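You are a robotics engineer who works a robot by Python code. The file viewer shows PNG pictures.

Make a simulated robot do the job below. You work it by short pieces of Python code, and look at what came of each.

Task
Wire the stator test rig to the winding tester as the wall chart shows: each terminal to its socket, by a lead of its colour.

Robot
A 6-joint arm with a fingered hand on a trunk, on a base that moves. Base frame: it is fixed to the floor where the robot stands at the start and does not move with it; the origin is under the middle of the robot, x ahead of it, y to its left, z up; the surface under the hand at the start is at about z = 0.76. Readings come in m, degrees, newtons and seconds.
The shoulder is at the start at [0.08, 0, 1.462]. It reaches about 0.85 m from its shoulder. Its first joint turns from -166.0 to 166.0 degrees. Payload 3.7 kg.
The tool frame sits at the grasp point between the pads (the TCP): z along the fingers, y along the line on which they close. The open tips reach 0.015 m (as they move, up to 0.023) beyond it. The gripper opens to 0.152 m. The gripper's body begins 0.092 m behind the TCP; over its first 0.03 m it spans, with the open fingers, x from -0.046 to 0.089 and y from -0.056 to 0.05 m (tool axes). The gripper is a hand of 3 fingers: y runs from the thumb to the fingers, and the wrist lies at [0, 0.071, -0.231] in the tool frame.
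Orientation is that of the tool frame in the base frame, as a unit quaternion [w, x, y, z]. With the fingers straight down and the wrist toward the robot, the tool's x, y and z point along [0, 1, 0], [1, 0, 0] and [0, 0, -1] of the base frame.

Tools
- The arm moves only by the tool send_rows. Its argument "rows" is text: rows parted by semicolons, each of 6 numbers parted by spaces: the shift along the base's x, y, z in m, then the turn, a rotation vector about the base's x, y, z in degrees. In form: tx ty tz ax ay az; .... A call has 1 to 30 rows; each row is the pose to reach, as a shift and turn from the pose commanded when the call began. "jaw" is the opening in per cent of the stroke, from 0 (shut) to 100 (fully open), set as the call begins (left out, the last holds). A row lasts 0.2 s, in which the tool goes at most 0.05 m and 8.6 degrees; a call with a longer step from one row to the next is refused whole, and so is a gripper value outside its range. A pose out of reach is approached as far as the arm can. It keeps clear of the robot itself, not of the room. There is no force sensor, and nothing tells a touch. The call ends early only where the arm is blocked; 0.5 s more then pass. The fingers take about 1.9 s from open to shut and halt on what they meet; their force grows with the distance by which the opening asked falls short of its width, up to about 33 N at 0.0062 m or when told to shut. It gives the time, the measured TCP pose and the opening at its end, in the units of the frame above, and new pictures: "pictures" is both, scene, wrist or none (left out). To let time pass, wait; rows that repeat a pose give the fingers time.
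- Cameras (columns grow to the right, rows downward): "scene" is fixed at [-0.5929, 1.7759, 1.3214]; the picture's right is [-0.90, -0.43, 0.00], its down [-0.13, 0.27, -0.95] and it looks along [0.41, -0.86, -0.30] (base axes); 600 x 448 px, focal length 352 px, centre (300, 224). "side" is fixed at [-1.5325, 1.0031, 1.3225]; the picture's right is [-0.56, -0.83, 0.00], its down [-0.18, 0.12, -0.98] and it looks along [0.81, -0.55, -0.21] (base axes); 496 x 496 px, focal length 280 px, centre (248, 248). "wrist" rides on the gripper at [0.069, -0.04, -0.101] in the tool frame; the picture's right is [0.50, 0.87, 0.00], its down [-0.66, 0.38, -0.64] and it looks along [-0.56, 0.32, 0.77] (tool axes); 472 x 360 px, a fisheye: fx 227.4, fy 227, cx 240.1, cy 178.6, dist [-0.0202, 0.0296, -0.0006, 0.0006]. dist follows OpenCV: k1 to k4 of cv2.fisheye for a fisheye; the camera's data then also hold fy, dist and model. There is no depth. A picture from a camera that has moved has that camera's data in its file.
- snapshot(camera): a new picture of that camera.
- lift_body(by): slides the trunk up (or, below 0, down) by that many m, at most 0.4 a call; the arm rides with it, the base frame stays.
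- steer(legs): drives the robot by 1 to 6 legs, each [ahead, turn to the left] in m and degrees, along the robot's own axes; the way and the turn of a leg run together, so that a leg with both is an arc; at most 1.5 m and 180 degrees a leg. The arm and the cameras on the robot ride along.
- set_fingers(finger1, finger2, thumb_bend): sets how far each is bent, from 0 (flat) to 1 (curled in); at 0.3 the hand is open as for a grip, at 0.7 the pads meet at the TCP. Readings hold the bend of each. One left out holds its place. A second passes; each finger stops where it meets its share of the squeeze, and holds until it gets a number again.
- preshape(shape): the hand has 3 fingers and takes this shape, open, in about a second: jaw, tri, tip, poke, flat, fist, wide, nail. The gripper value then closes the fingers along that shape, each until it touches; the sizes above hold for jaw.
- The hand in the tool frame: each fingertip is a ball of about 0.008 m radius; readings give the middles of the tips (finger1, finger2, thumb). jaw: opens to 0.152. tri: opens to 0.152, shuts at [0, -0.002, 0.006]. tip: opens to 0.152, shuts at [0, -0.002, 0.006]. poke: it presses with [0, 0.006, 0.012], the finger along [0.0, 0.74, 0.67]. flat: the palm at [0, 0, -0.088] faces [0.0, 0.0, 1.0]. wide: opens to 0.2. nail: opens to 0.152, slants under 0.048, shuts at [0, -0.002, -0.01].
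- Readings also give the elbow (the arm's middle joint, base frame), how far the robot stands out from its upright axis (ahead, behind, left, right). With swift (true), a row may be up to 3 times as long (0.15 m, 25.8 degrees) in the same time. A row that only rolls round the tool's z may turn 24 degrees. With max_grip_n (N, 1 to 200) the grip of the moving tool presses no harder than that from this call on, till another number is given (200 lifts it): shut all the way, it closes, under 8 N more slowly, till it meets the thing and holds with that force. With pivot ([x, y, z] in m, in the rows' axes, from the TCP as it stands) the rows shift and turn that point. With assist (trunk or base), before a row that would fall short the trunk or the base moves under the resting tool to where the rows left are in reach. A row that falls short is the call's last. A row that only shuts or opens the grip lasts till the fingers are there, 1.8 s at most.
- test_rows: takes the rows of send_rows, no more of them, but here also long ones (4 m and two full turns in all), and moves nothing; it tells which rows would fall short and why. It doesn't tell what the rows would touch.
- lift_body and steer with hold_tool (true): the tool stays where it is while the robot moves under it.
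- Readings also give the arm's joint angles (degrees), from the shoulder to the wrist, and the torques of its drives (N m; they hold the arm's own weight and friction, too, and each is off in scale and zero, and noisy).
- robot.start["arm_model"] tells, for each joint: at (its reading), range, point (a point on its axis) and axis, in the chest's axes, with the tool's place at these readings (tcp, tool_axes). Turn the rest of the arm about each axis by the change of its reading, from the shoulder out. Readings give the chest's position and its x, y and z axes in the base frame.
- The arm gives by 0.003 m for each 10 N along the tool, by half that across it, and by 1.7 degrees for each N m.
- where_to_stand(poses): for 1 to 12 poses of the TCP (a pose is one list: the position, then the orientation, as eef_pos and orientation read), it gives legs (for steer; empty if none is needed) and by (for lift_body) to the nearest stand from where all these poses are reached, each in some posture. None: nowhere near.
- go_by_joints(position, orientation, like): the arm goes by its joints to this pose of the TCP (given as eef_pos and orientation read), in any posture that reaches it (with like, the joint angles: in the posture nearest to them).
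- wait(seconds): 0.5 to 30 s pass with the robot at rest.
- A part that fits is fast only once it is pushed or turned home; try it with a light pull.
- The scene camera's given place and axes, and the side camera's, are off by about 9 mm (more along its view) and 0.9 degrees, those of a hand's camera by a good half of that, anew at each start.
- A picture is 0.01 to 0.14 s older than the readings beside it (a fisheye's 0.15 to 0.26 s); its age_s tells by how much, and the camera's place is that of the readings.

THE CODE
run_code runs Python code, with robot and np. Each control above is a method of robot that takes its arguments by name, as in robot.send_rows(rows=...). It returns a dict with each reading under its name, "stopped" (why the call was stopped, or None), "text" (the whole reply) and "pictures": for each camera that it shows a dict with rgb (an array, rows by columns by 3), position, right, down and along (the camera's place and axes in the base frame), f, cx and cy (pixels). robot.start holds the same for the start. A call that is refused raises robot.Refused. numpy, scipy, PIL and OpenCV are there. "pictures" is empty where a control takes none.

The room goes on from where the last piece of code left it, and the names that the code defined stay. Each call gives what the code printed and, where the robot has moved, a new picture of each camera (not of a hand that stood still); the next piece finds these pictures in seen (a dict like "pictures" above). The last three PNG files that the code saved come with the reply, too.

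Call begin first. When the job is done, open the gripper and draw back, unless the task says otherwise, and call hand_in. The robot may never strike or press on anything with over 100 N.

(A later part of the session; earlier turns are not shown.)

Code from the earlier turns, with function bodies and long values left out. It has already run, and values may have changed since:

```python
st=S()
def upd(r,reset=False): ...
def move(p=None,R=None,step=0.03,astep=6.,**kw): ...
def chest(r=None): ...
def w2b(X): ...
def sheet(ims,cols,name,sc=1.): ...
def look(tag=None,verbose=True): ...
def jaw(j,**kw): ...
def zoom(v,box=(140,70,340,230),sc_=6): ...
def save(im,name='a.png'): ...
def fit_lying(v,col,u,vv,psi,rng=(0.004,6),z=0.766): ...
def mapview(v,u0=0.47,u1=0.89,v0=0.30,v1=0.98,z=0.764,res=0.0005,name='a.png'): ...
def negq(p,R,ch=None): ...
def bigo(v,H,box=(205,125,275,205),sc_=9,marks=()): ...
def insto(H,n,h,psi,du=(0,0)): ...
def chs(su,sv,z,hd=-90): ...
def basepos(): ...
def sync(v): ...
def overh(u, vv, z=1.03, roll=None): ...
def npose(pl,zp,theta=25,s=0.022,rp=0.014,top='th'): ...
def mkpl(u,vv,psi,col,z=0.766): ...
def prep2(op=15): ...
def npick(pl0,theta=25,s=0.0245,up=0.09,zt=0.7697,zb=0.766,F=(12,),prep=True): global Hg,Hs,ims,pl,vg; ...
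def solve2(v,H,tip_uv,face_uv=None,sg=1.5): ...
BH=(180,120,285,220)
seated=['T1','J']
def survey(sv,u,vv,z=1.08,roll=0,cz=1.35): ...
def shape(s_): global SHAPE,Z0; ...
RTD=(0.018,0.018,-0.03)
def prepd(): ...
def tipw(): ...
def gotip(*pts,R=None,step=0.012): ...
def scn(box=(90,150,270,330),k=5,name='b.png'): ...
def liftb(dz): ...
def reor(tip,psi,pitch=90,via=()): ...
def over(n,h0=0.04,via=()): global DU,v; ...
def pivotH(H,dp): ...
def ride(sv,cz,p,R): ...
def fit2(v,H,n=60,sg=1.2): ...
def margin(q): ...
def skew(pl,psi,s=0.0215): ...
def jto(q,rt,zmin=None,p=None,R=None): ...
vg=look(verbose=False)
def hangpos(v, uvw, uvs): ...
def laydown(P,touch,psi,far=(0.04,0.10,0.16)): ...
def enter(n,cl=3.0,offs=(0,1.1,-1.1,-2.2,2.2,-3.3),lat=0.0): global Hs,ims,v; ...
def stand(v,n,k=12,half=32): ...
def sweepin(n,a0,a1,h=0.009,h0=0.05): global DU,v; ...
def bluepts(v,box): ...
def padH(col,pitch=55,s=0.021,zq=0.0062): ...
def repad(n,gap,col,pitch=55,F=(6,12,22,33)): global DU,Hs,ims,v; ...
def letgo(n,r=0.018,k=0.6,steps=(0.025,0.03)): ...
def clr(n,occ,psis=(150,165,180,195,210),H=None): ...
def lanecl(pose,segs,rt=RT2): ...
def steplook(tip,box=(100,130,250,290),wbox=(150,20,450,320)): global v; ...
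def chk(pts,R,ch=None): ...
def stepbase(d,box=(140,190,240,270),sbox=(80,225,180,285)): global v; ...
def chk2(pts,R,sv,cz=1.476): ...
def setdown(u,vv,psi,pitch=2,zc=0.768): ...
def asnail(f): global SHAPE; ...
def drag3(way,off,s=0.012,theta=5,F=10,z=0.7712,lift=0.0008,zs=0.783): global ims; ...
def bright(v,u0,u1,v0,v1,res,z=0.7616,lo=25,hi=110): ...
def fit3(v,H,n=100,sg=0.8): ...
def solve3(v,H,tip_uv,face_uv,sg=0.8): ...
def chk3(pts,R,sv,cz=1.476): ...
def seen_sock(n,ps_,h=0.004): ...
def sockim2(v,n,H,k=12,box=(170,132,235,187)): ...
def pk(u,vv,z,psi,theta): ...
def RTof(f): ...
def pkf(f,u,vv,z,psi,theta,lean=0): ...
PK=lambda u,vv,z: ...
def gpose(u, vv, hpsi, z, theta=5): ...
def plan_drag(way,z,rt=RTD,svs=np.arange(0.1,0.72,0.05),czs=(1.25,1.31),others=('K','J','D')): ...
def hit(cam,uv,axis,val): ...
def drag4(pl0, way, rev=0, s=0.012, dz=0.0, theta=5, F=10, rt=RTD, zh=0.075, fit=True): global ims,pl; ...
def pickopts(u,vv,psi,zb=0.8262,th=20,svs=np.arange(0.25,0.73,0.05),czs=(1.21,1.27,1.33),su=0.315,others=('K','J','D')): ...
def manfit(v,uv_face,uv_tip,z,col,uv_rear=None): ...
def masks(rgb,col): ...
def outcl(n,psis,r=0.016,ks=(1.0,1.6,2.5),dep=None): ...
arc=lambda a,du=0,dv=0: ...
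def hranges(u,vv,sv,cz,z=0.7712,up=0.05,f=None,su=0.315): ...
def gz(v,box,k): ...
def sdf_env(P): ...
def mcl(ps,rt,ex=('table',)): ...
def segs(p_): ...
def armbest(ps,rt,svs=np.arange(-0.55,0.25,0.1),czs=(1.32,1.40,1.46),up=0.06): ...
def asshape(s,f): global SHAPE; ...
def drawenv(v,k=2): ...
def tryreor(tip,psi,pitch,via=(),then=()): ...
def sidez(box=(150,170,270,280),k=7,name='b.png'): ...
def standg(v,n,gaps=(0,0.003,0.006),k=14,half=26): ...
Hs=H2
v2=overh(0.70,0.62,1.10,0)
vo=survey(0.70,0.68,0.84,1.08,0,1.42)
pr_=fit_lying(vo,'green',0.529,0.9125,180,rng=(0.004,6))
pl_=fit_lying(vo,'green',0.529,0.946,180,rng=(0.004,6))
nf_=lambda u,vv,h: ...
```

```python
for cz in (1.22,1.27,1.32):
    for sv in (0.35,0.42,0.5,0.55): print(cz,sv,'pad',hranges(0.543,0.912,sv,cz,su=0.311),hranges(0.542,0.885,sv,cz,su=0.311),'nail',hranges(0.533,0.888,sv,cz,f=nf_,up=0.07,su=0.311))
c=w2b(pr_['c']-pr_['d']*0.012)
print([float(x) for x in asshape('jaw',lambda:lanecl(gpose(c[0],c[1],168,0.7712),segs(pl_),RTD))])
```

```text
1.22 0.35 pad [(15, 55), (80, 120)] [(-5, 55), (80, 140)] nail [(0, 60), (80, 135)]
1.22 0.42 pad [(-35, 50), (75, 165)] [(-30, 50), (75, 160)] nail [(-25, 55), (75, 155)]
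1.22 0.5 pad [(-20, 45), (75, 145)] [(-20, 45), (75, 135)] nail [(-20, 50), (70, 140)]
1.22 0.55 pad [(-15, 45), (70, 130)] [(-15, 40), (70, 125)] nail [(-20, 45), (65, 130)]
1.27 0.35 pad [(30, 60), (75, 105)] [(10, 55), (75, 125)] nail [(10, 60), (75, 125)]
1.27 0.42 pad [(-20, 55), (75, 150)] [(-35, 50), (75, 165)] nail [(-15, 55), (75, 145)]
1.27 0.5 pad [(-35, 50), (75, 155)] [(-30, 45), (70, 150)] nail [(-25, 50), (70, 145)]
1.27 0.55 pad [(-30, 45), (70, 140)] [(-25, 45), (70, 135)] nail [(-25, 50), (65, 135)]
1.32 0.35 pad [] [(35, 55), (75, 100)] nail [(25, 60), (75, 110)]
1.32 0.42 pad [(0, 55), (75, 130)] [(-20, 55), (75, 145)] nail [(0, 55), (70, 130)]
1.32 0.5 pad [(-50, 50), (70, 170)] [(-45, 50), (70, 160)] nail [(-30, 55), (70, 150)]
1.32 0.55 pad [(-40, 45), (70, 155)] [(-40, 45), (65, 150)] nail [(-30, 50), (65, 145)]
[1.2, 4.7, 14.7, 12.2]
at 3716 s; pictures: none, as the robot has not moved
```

```python
prepd(); ride(0.5,1.32,*gpose(c[0],c[1],166,0.8262))
print(hranges(0.543,0.912,basepos()['sv'],chest()[0][2],su=basepos()['su']))
drag4(pr_,[(0.542,0.900,158),(0.541,0.890,142)],rev=-10,zh=0.055)
v=look(); sync(v); save(bright(v,0.49,0.68,0.80,0.98,0.0002,z=0.765,lo=10,hi=170),'a.png')
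```

```text
base {'u': 0.31, 'v': 0.421, 'hd': 90.3, 'su': 0.311, 'sv': 0.502, 'z': 1.321}
[(-50, 50), (70, 170)]
{'margin': np.float64(6.2), 'jump': np.float64(6.0), 'q': array([ 41.,  27.,   0.,  64.,  45., -93.,  89.]), 'cl': {'arm': (0.19, 'table'), 'fing': (0.003, 'table'), 'body': (0.093, 'table')}}
plug [0.5291 0.9131 0.766 ] 177.4 32 0
[(12.4, 7.9), (13.9, 8.6)]
[(10.3, 6.5), (14.3, 9.0)]
loc n=2 med px 0.03 true-cmd mm [-1.8  0.9 -0.7] deg [ 0.04 -0.31 -0.04] true-read [-1.1 -1.   0.1]
at 3748 s; pictures: scene, wrist, side, b.png, a.png
```

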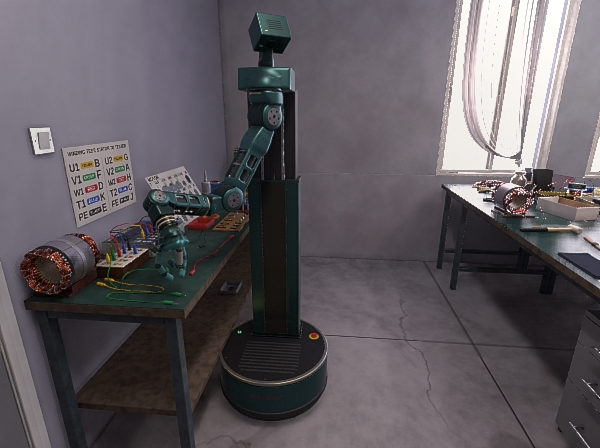

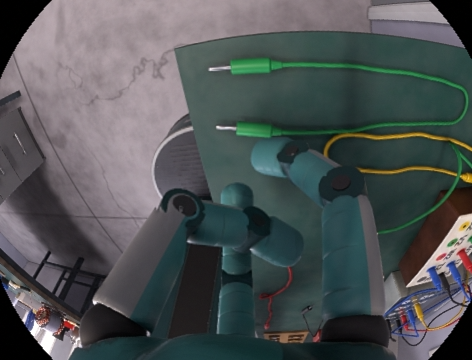

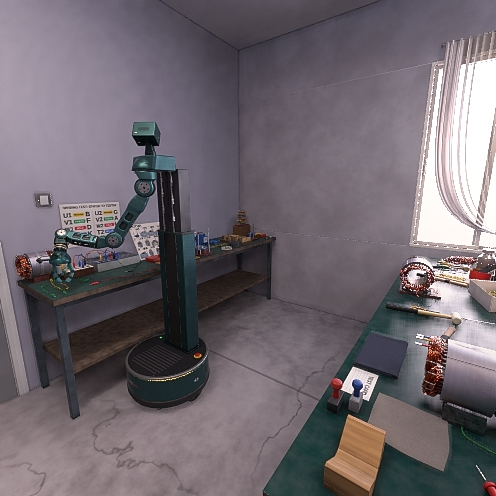

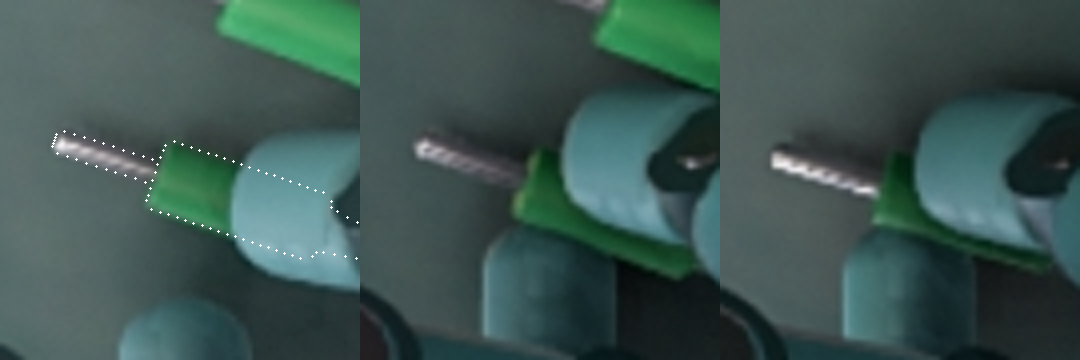

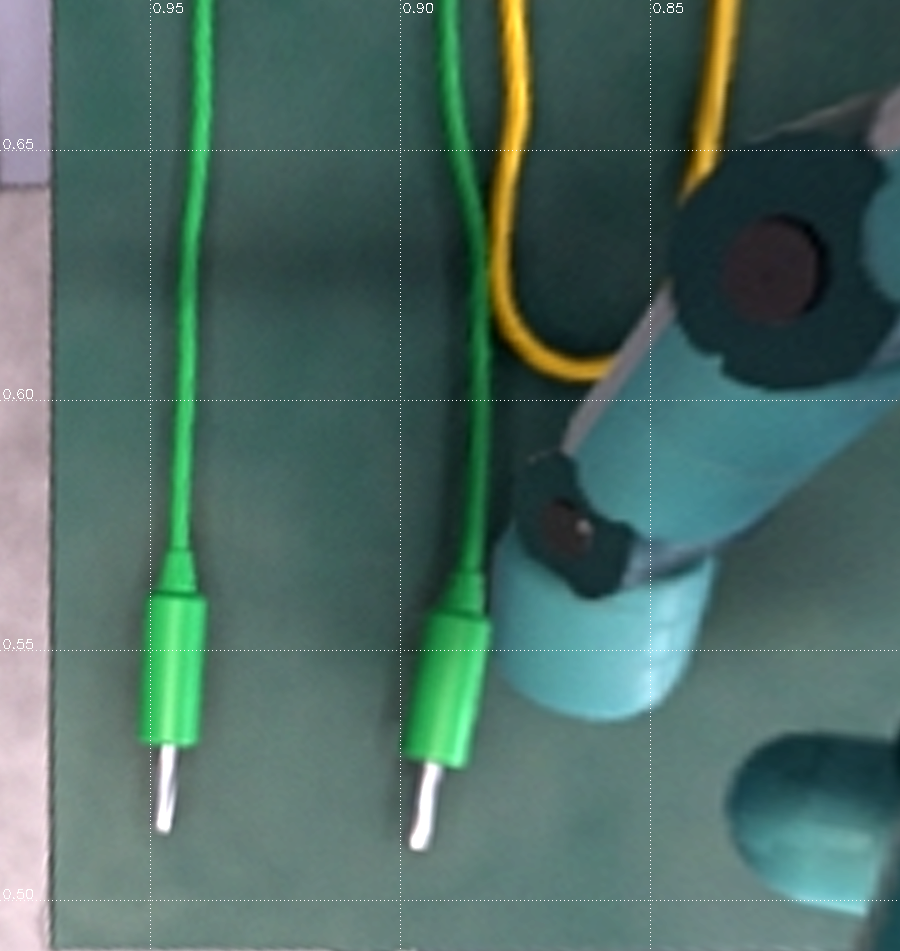

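```python
pr_=fit_lying(v,'green',0.5275,0.893,170,rng=(0.003,5)); print(pr_['b'],pr_['psi'])
drag4(pr_,[(0.539,0.888,140),(0.541,0.887,110),(0.543,0.888,85)],rev=-8,zh=0.055,s=0.014,F=12)
v=look(); sync(v); save(bright(v,0.49,0.68,0.80,0.98,0.0002,z=0.765,lo=10,hi=170),'a.png')
```

```text
[0.52792849 0.89423277 0.766     ] 169.5883113191686
{'margin': np.float64(5.0), 'jump': np.float64(6.0), 'q': array([ 37.,  13.,   0.,  85.,  25., -61., 144.]), 'cl': {'arm': (0.189, 'table'), 'fing': (0.003, 'table'), 'body': (0.092, 'table')}}
plug [0.5294 0.8933 0.766 ] 169.5 30 0
[(11.8, 7.9), (12.5, 8.1)]
[(10.0, 7.0), (13.7, 9.5)]
loc n=0  true-cmd mm [0.6 0.8 0.5] deg [0.37 0.18 0.2 ] true-read [0. 0. 0.]
at 3765 s; pictures: scene, wrist, side, b.png, a.png
```

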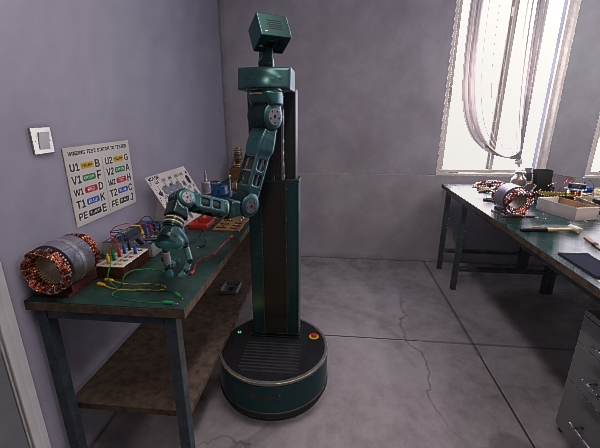

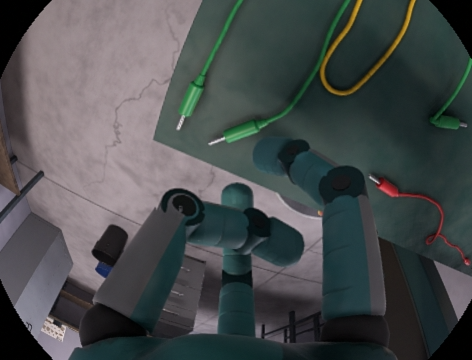

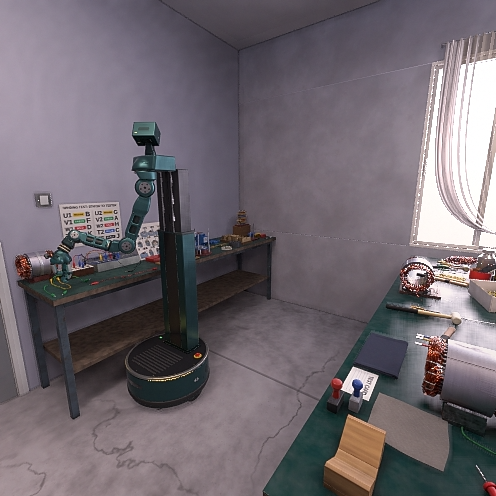

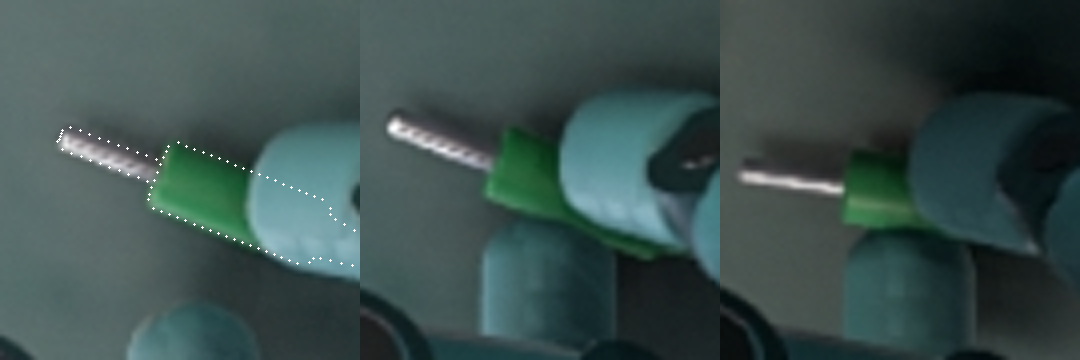

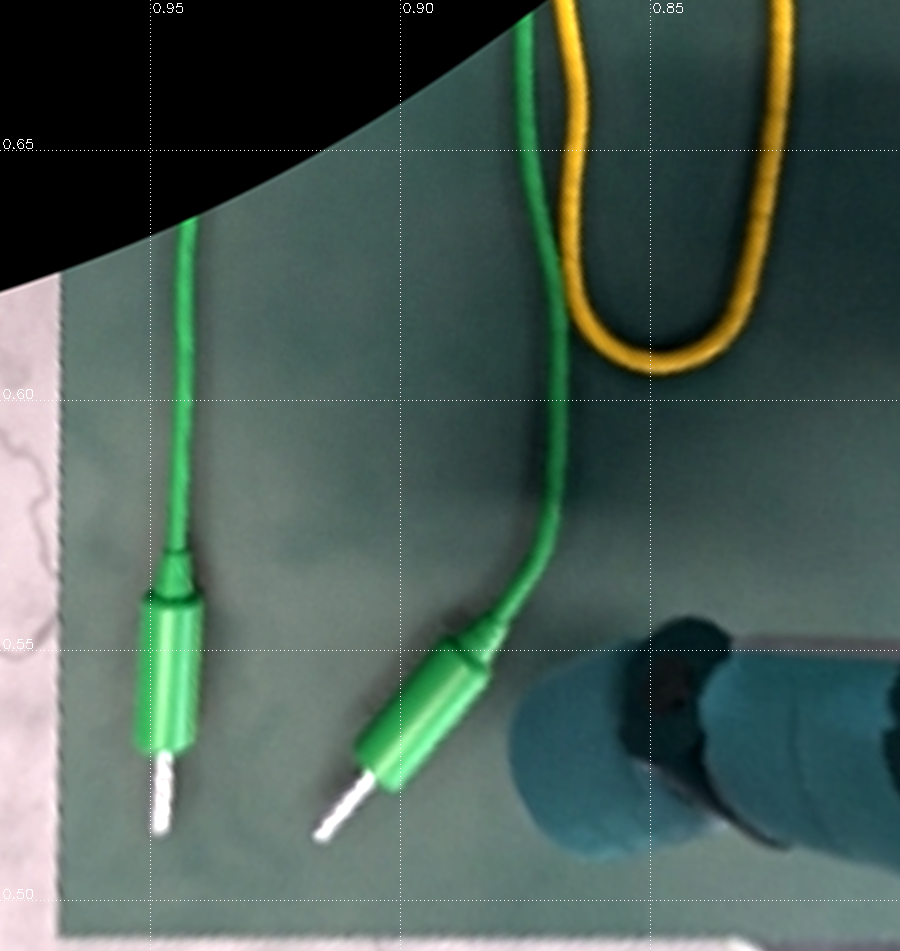

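```python
pl=fit_lying(v,'green',0.526,0.905,139,rng=(0.003,5)); print(pl['b'],pl['psi'])
move(st.p+[0,0,0.03]); prep2(); npick(pl,theta=21,s=0.022,up=0.07,zt=0.7697); print(Hs['x'].round(1))
```

```text
[0.52700517 0.90511366 0.766     ] 140.5948190950296
{'margin': np.float64(14.4), 'jump': np.float64(5.5), 'q': array([ 49.,  31.,   0.,  46.,  60., -91.,  74.]), 'cl': {'arm': (0.142, 'rig'), 'fing': (0.002, 'table'), 'body': (0.071, 'table')}}
plug [0.5256 0.9046 0.766 ] 141.2 26 nf 0
offset [ 1.2 -0.9 -0.3] plug [0.5267 0.9042 0.766 ] 142.3 32
lag -0.1 torque -0.2
 close 8 [(17.6, -9.3), (16.9, -9.1)]
 close 10 [(15.4, -7.9), (15.1, -9.3)]
 close 12 [(14.0, -7.1), (14.0, -6.7)]
on table [-4.5  1.5 23.2 69.  -2.3] 28
[(11.9, -0.8), (11.4, -1.0), (-28.4, -41.0)]
held [-13.    0.   27.   66.4  -0.2] 21 [(11.9, -0.8), (11.4, -1.0)]
[-13.    0.   27.   66.4  -0.2]
at 3798 s; pictures: scene, wrist, side, b.png, a.png
```

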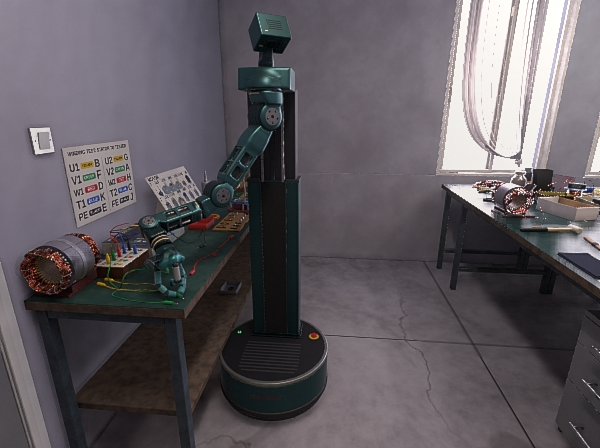

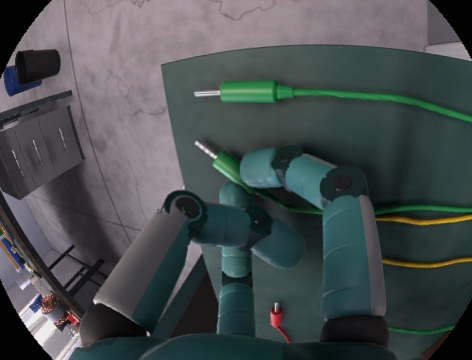

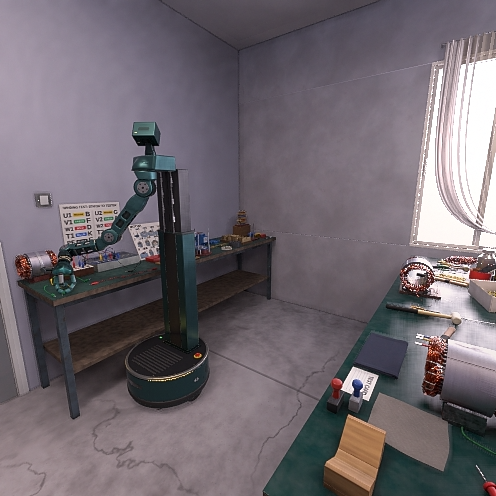

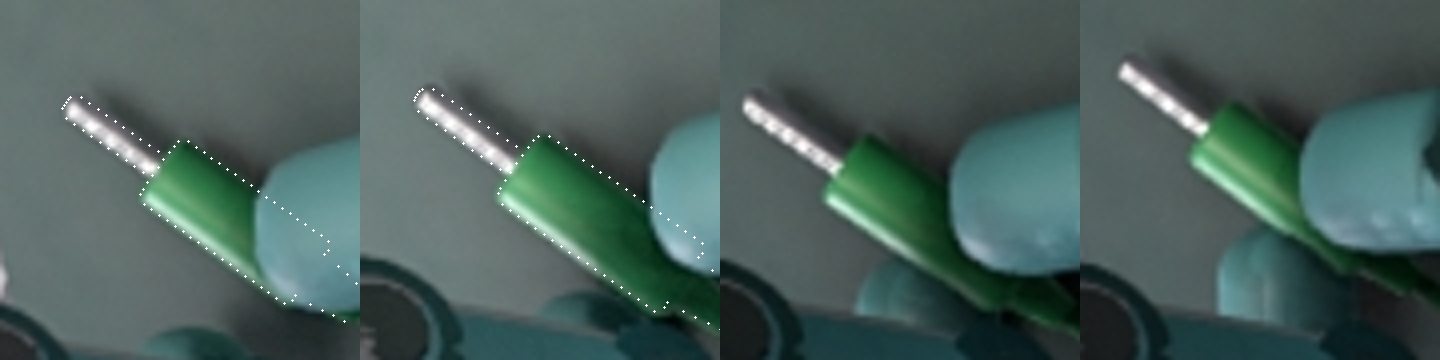

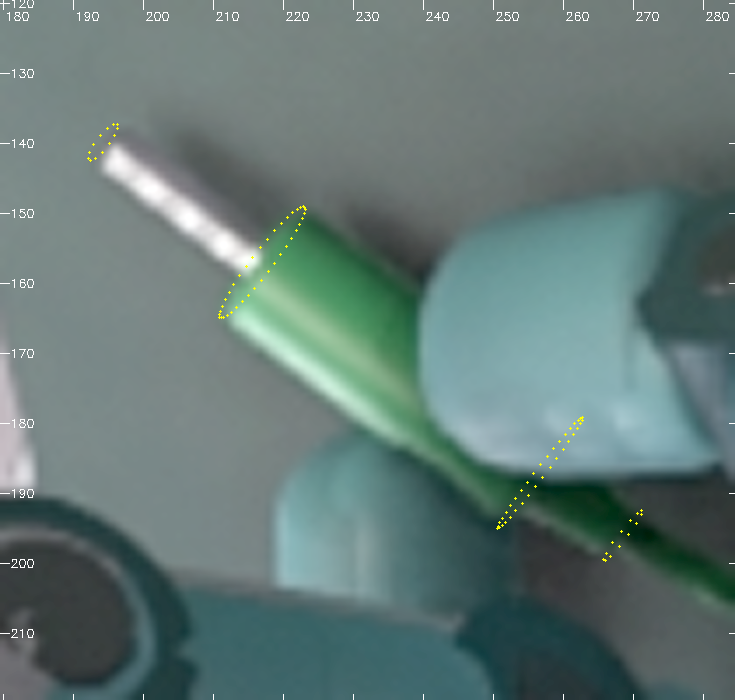

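```python
Hs=solve2(vg,Hs,(195.3,140.8),(217.5,157.7))
gotip((0.53,0.915,0.82),(0.56,0.915,0.845),step=0.008); liftb(0.08)
print(tryreor((0.63,0.93,0.96),115,-5)); reor((0.63,0.93,0.96),115,-5); liftb(1.477-chest()[0][2])
v=look(); save(zoom(v,(0,0,472,360),2),'a.png'); scn((60,150,240,330))
```

```text
held [-12.9  -0.1  26.7  65.3  -0.8]
[0.56  0.915 0.845] [  52.   37.    0.   55.   61. -104.   85.] [(11.9, -0.8), (11.4, -1.0)]
chest 1.399 [0.561 0.916 0.923] [(11.9, -0.8), (11.4, -1.0)]
{'margin': np.float64(13.4), 'jump': np.float64(2.8), 'q': array([ 60.,  30.,   0.,  70.,  69., -86.,  99.]), 'cl': {'arm': (0.222, 'stator'), 'fing': (0.171, 'stator'), 'body': (0.214, 'stator')}}
[0.63 0.93 0.96] [ 60.  30.   0.  70.  69. -86.  99.] [(11.9, -0.8), (11.4, -1.0)]
chest 1.478 [0.63  0.929 1.038] [(11.9, -0.8), (11.4, -1.0)]
loc n=7 med px 0.02 true-cmd mm [-0.5  0.   0.3] deg [-0.1  -0.09  0.03] true-read [-0.9 -0.2 -0.2]
at 3807 s; pictures: scene, wrist, side, a.png, b.png
```

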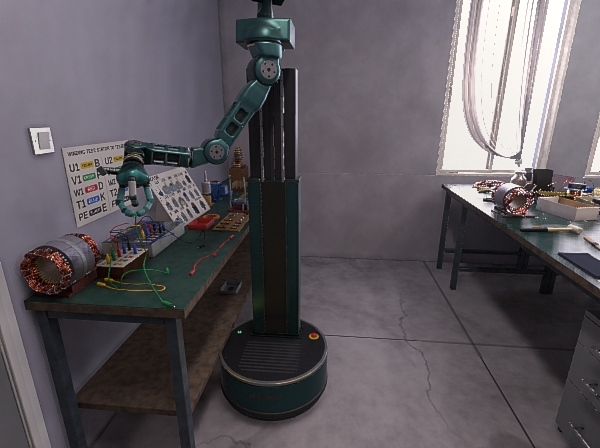

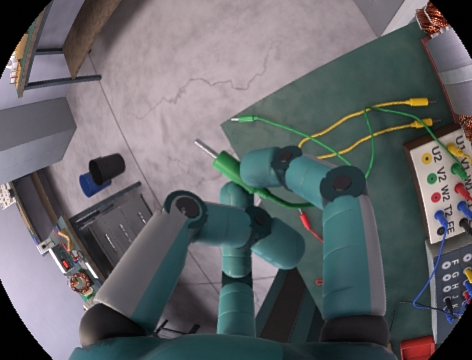

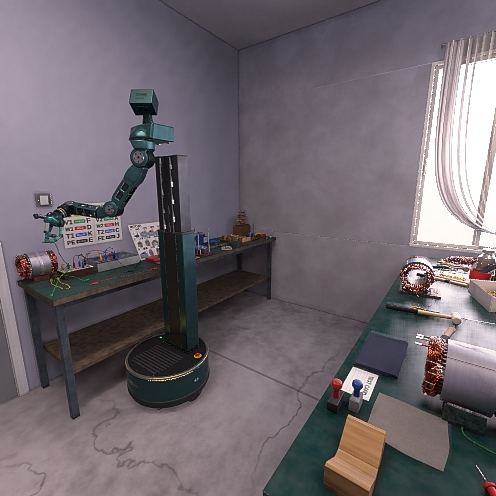

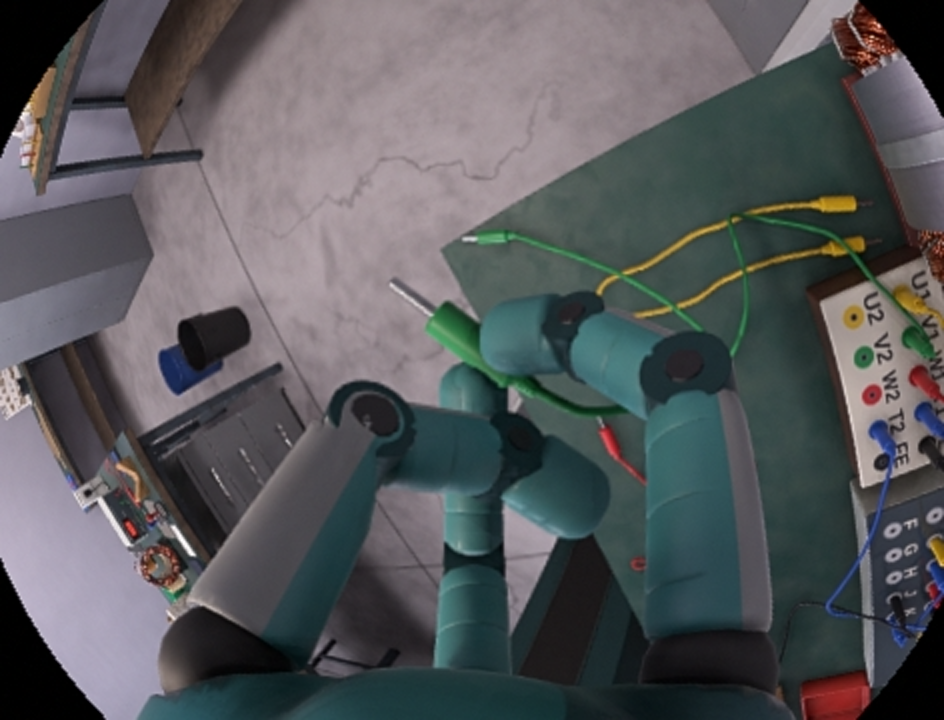

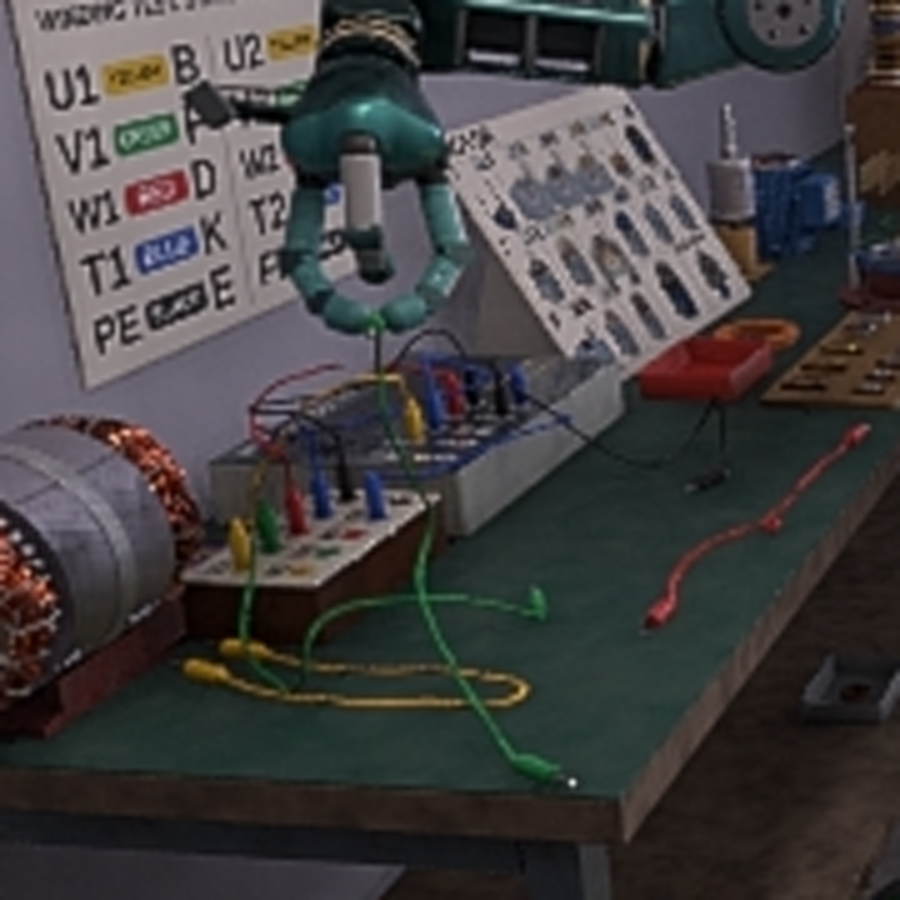

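```python
for psi,pit in ((115,-10),(115,-20),(125,-15),(105,-20)):
    print(psi,pit,tryreor((0.59,0.96,1.15),psi,pit,then=[(0.57,0.96,1.24),(0.59,0.93,1.33)]))
```

```text
115 -10 {'margin': np.float64(15.4), 'jump': np.float64(3.3), 'q': array([  59.,   46.,    0.,  105.,   76., -100.,  149.]), 'cl': {'arm': (0.241, 'wall'), 'fing': (0.23, 'stator'), 'body': (0.266, 'wall')}}
115 -20 {'margin': np.float64(23.4), 'jump': np.float64(2.9), 'q': array([ 62.,  41.,   0., 105.,  83., -92., 144.]), 'cl': {'arm': (0.241, 'wall'), 'fing': (0.229, 'stator'), 'body': (0.265, 'wall')}}
125 -15 {'margin': np.float64(14.5), 'jump': np.float64(2.7), 'q': array([  61.,   48.,    0.,   93.,   87., -100.,  139.]), 'cl': {'arm': (0.229, 'wall'), 'fing': (0.228, 'stator'), 'body': (0.264, 'wall')}}
105 -20 {'margin': np.float64(20.3), 'jump': np.float64(4.9), 'q': array([ 61.,  36.,   0., 116.,  73., -87., 152.]), 'cl': {'arm': (0.246, 'wall'), 'fing': (0.231, 'stator'), 'body': (0.266, 'wall')}}
at 3807 s; pictures: none, as the robot has not moved
```

```python
reor((0.59,0.96,1.14),110,-18); gotip((0.57,0.965,1.21),(0.575,0.96,1.26),step=0.006); gotip((0.60,0.92,1.33),step=0.007); st.r=robot.wait(seconds=2)
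v=look(); sync(v); s2=robot.snapshot(camera='scene')['pictures']['scene']
sheet([gz(v,(290,90,420,220),6),gz(s2,(100,200,230,330),6)],2,'a.png')
for dp in (0,12):
    H_=pivotH(Hs,dp) if dp else Hs; print(H_['x'].round(1)); clr('A',seated,(160,170,180),H_)
print([(x,seen_sock('A',x)) for x in (160,170,180)])
for ps_ in (160,170):
  for sv in (0.42,0.5,0.58,0.66):
    print(ps_,sv,[(lambda q:None if q is None else (round(margin(q)),round(q[6])))(negq(*insto(Hs,'A',h,ps_),chs(0.315,sv,cz,90))) for cz in (1.36,1.42) for h in (0.06,-0.02)])
```

```text
[0.59 0.96 1.14] [ 57.  24.   0.  91.  77. -80. 115.] [(11.9, -0.8), (11.4, -1.0)]
[0.575 0.96  1.26 ] [ 56.  31.   0. 107.  74. -85. 138.] [(11.9, -0.8), (11.4, -1.0)]
[0.6  0.92 1.33] [ 63.  40.   0. 109.  79. -92. 148.] [(11.9, -0.8), (11.4, -1.0)]
loc n=4 med px 0.04 true-cmd mm [-0.3 -1.5 -0.8] deg [-0.11  0.15  0.21] true-read [-0.2  0.4  0. ]
[-12.9  -0.1  26.7  65.3  -0.8]
A 160 {} {'rig': 21, 'tester': -8}
A 170 {'B': np.float64(8.6)} {'tester': -8}
A 180 {'B': np.float64(2.9)} {'tester': -8}
[-11.7  -0.1  29.2  53.3  -0.7]
A 160 {'B': np.float64(10.5)} {'rig': 29, 'tester': 2}
A 170 {'B': np.float64(5.0)} {'tester': 2}
A 180 {'B': np.float64(-0.6)} {'tester': 2}
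[(160, {'PE': 45.8}), (170, {'PE': 55.4}), (180, {'PE': 63.3})]
160 0.42 [(30, 46), (47, 52), (42, 50), (40, 59)]
160 0.5 [(30, 35), (47, 40), (42, 39), (54, 45)]
160 0.58 [(31, 24), (46, 27), (44, 26), (46, 30)]
160 0.66 [(33, 11), (33, 13), (33, 12), (33, 14)]
170 0.42 [(31, 33), (49, 37), (44, 36), (50, 42)]
170 0.5 [(32, 22), (49, 24), (44, 24), (54, 28)]
170 0.58 [(32, 9), (41, 10), (41, 10), (41, 12)]
170 0.66 [(28, -3), (28, -4), (28, -4), (28, -5)]
at 3820 s; pictures: scene, wrist, side, a.png
```

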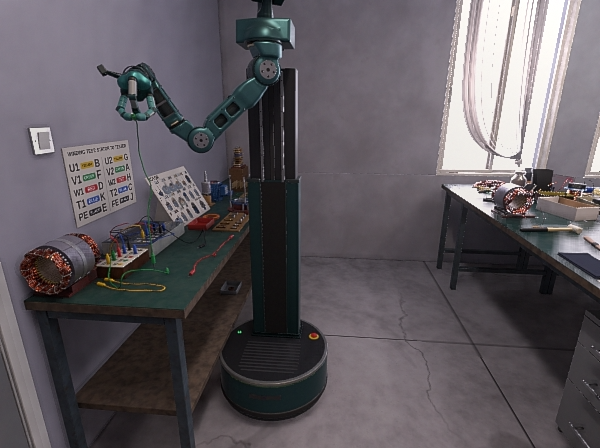

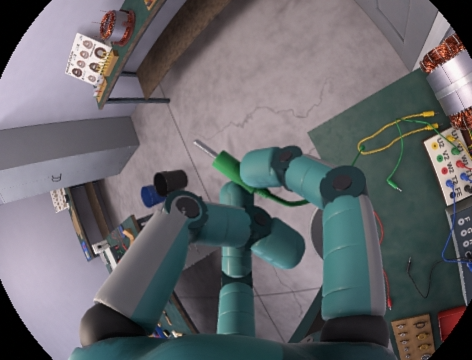

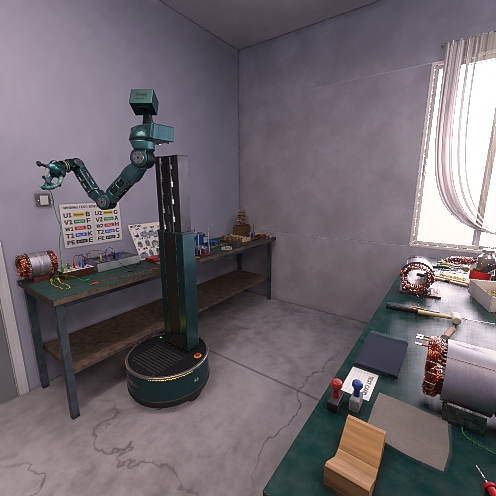

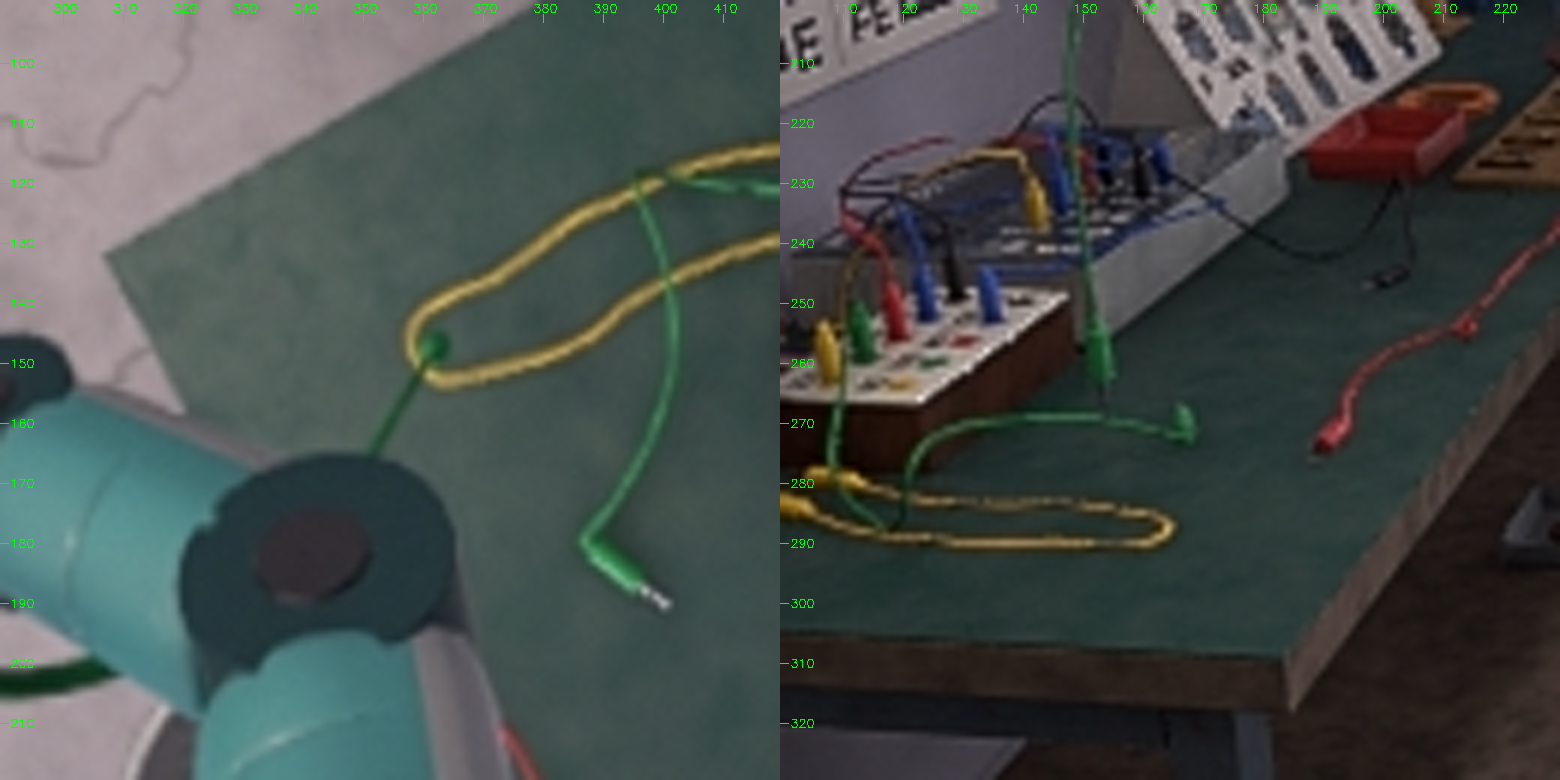

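```python
P=hangpos(v,(362,147),(153,262.5))
r=robot.steer(legs=[[-0.08,0]]); upd(r,True); print(r['stopped'],basepos(),tipw().round(3))
print(tryreor((0.645,0.715,1.325),88,-15)); reor((0.645,0.715,1.325),88,-15); st.r=robot.wait(seconds=3)
v=look(); sync(v); s2=robot.snapshot(camera='scene')['pictures']['scene']
sheet([gz(v,(290,90,420,220),6),gz(s2,(110,180,240,310),6)],2,'a.png')
```

```text
face [0.629 0.857 0.857] hang 0.49
None {'u': np.float64(0.313), 'v': np.float64(0.338), 'hd': 90.1, 'su': np.float64(0.314), 'sv': np.float64(0.419), 'z': np.float64(1.478)} [0.601 0.839 1.33 ]
{'margin': np.float64(8.8), 'jump': np.float64(2.7), 'q': array([ 80.,  33.,   0., 131.,  74., -96., 163.]), 'cl': {'arm': (0.274, 'wall'), 'fing': (0.295, 'wall'), 'body': (0.266, 'wall')}}
[0.645 0.715 1.325] [ 80.  33.   0. 131.  74. -96. 163.] [(11.9, -0.8), (11.4, -1.0)]
loc n=15 med px 0.03 true-cmd mm [-0.4 -0.8 -0.1] deg [-0.12  0.23  0.09] true-read [-0.2  0.3 -0.1]
at 3830 s; pictures: scene, wrist, side, a.png
```

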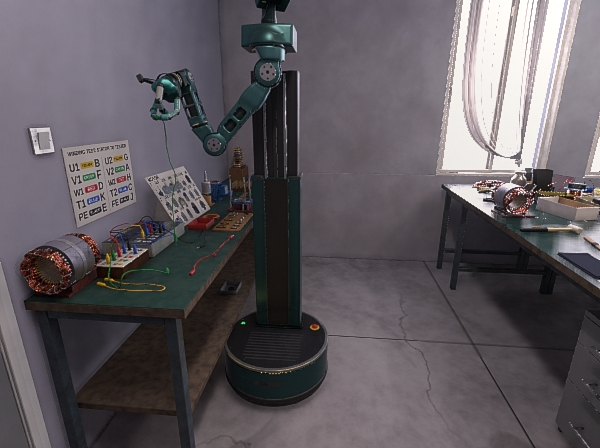

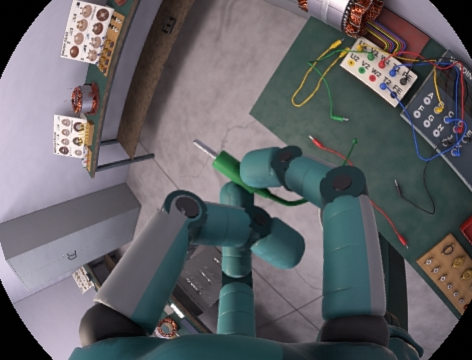

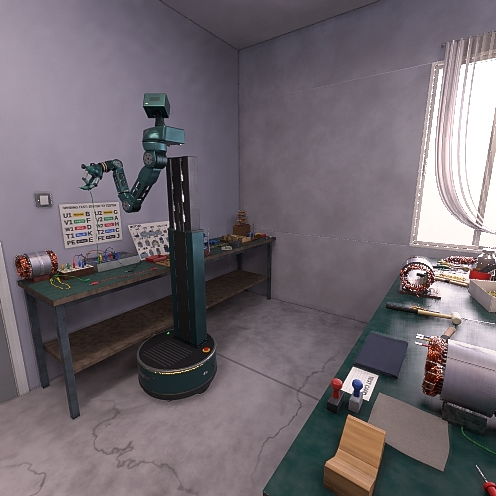

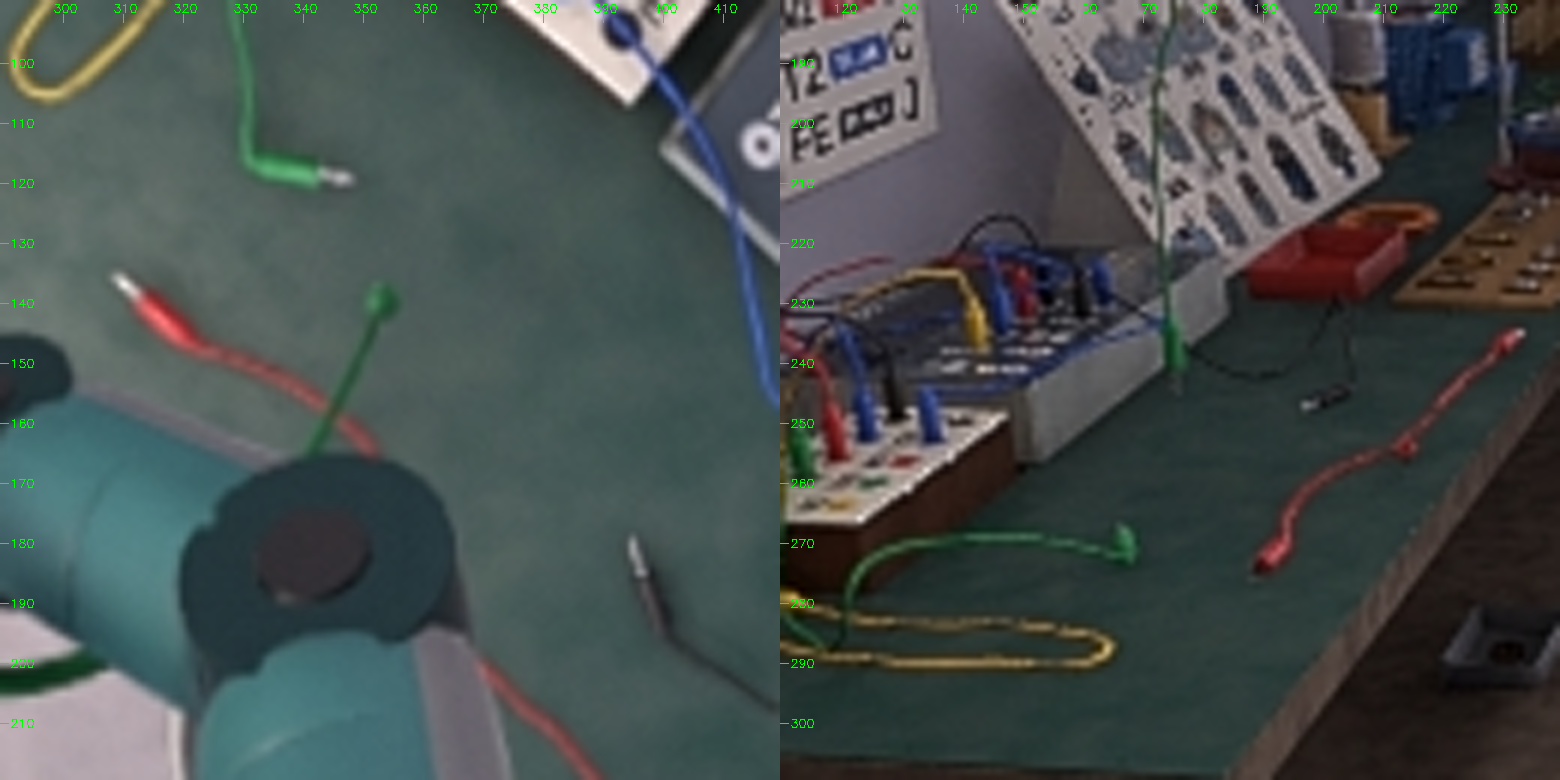

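```python
P=hangpos(v,(353,140),(175.3,241))
laydown(P,(0.64,0.645),88,far=(0.04,0.09,0.13)); scn(name='c.png')
gotip((0.66,0.57,1.11),step=0.008); liftb(-0.07)
print(tryreor((0.80,0.57,0.92),170,90)); reor((0.80,0.57,0.92),170)
v=look()
if v['nf']>=5: sync(v)
H2=fit2(v,Hs); H3=fit3(v,Hs)
sheet([bigo(v,H2,BH,6),bigo(v,H3,BH,6)],2,'a.png'); scn()
```

```text
face [0.646 0.648 0.856] hang 0.486
[0.639 0.711 1.281] [ 80.  26.   0. 131.  74. -94. 156.] [(11.9, -0.8), (11.4, -1.0)]
[0.634 0.581 1.146] [ 104.    8.    0.  119.   88. -104.  125.] [(11.9, -0.8), (11.4, -1.0)]
[0.66 0.57 1.11] [ 105.   10.    0.  108.   86. -105.  115.] [(11.9, -0.8), (11.4, -1.0)]
chest 1.408 [0.661 0.571 1.042] [(11.9, -0.8), (11.4, -1.0)]
{'margin': np.float64(7.6), 'jump': np.float64(3.7), 'q': array([ 60.,   9.,   0.,  97., -15., -85.,  37.]), 'cl': {'arm': (0.269, 'table'), 'fing': (0.114, 'tester'), 'body': (0.157, 'rig')}}
[0.8  0.57 0.92] [ 60.   9.   0.  97. -15. -85.  37.] [(11.9, -0.8), (11.4, -1.0)]
loc n=9 med px 0.04 true-cmd mm [-1.4 -0.6 -1.2] deg [-0.03  0.11  0.36] true-read [-0.3  0.2 -0.5]
held [-12.4  -0.   26.   69.   -0.3] 14 [(11.9, -0.8), (11.4, -1.0)]
prior [0.2 0.2] held [-12.1   0.1  26.   68.9  -0.2] 14
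at 3850 s; pictures: scene, wrist, side, c.png, a.png, b.png
```

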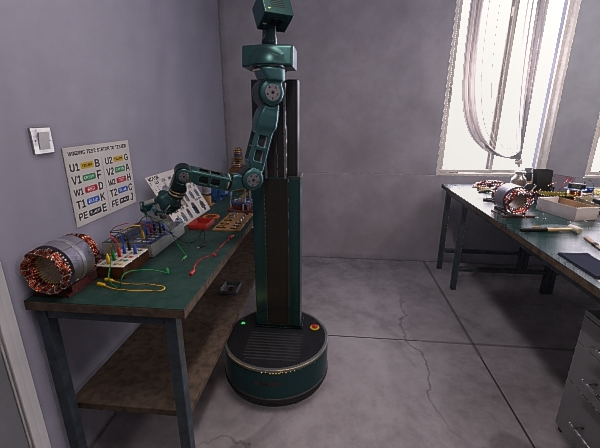

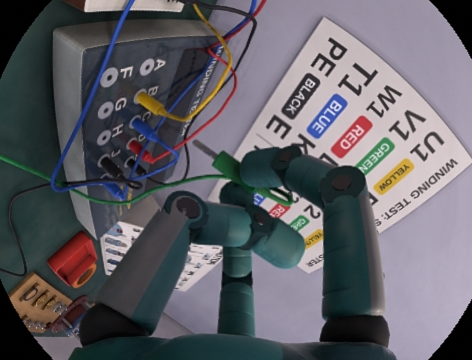

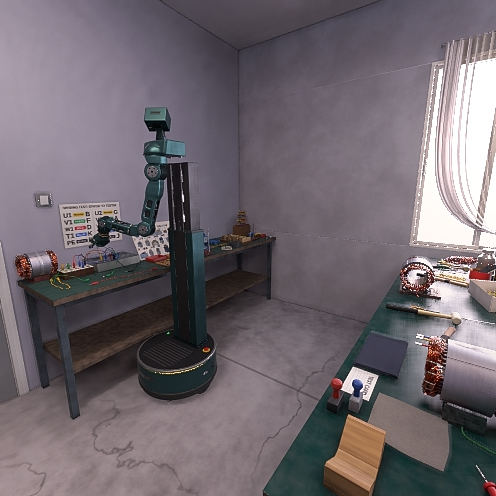

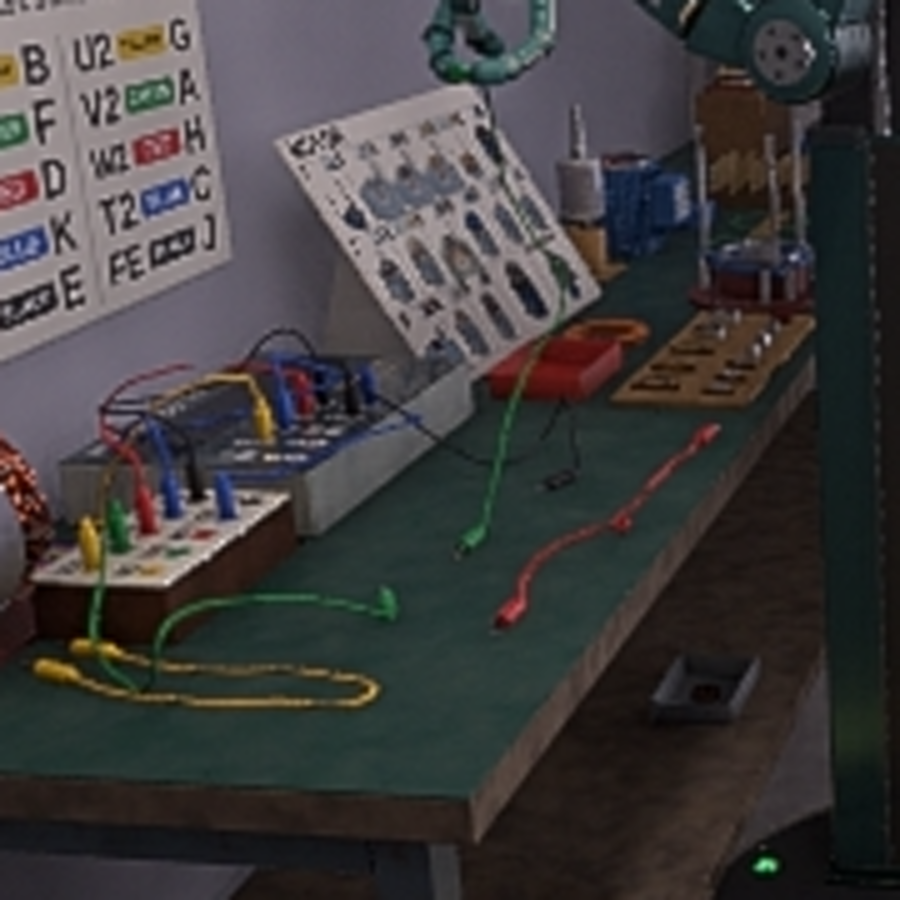

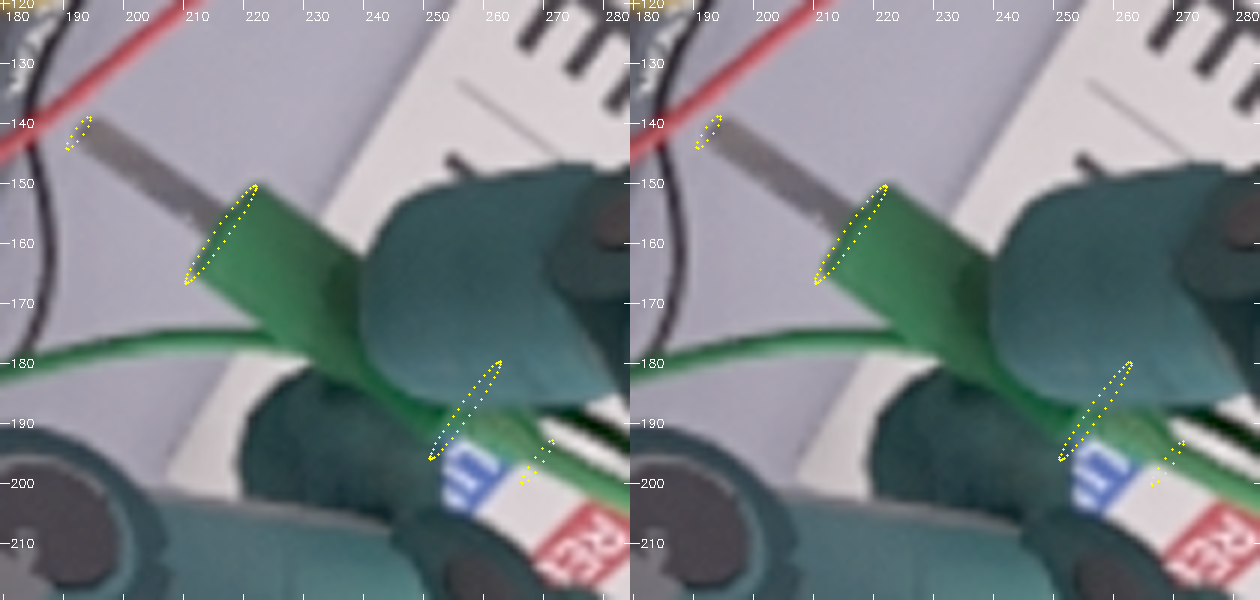

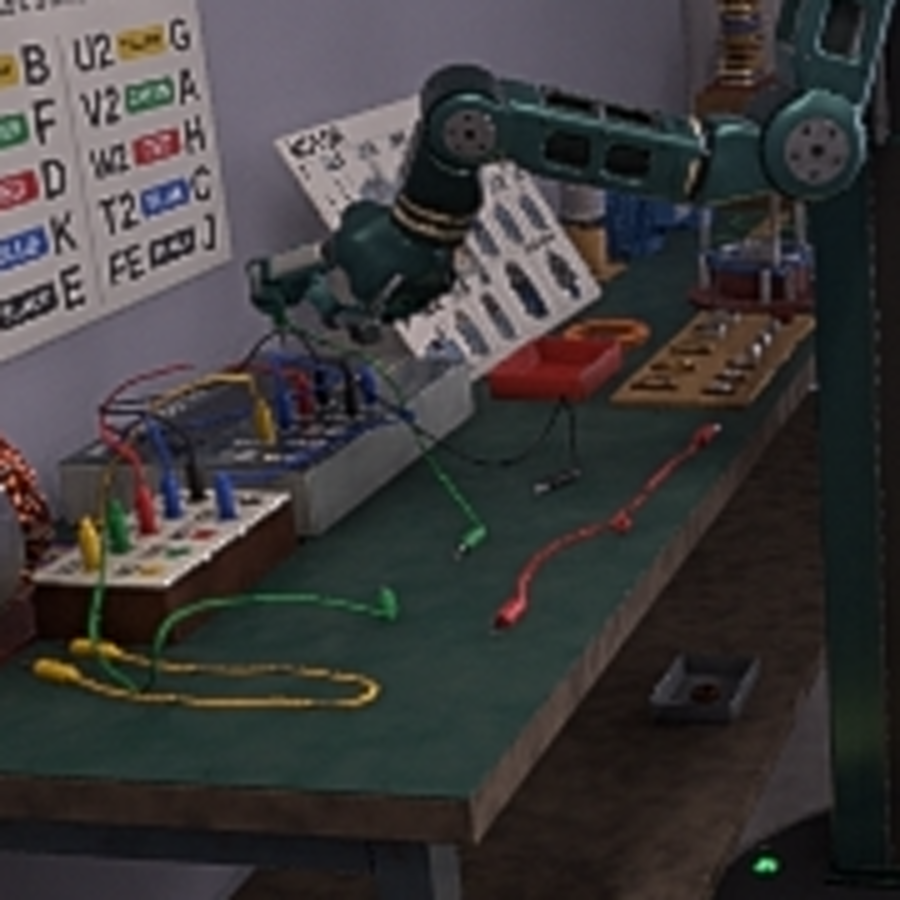

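```python
Hs=solve3(v,H3,(193.8,141.7),(216.6,158.2))
PSI=168; over('A',0.05); save(zoom(v,(60,0,400,280),3),'b.png')
```

```text
held [-12.1   0.1  25.9  67.9  -0.2]
11 {'margin': np.float64(31.6), 'jump': np.float64(8.2), 'q': array([ 63.,  19.,   0.,  57., -21., -55.,  48.]), 'cl': {'arm': (0.162, 'tester'), 'fing': (0.004, 'tester'), 'body': (0.034, 'rig')}}
loc n=9 med px 0.10 true-cmd mm [-0.   0.3 -0.1] deg [-0.01  0.01 -0.09] true-read [ 0.6 -0.6 -0.7]
[(11.9, -0.8), (11.4, -1.0), (-28.4, -41.0)]
loc n=7 med px 0.09 true-cmd mm [ 0.4 -1.   0.2] deg [ 0.01  0.01 -0.03] true-read [ 0.3 -0.6 -0.4]
at 3855 s; pictures: scene, wrist, side, a.png, b.png
```

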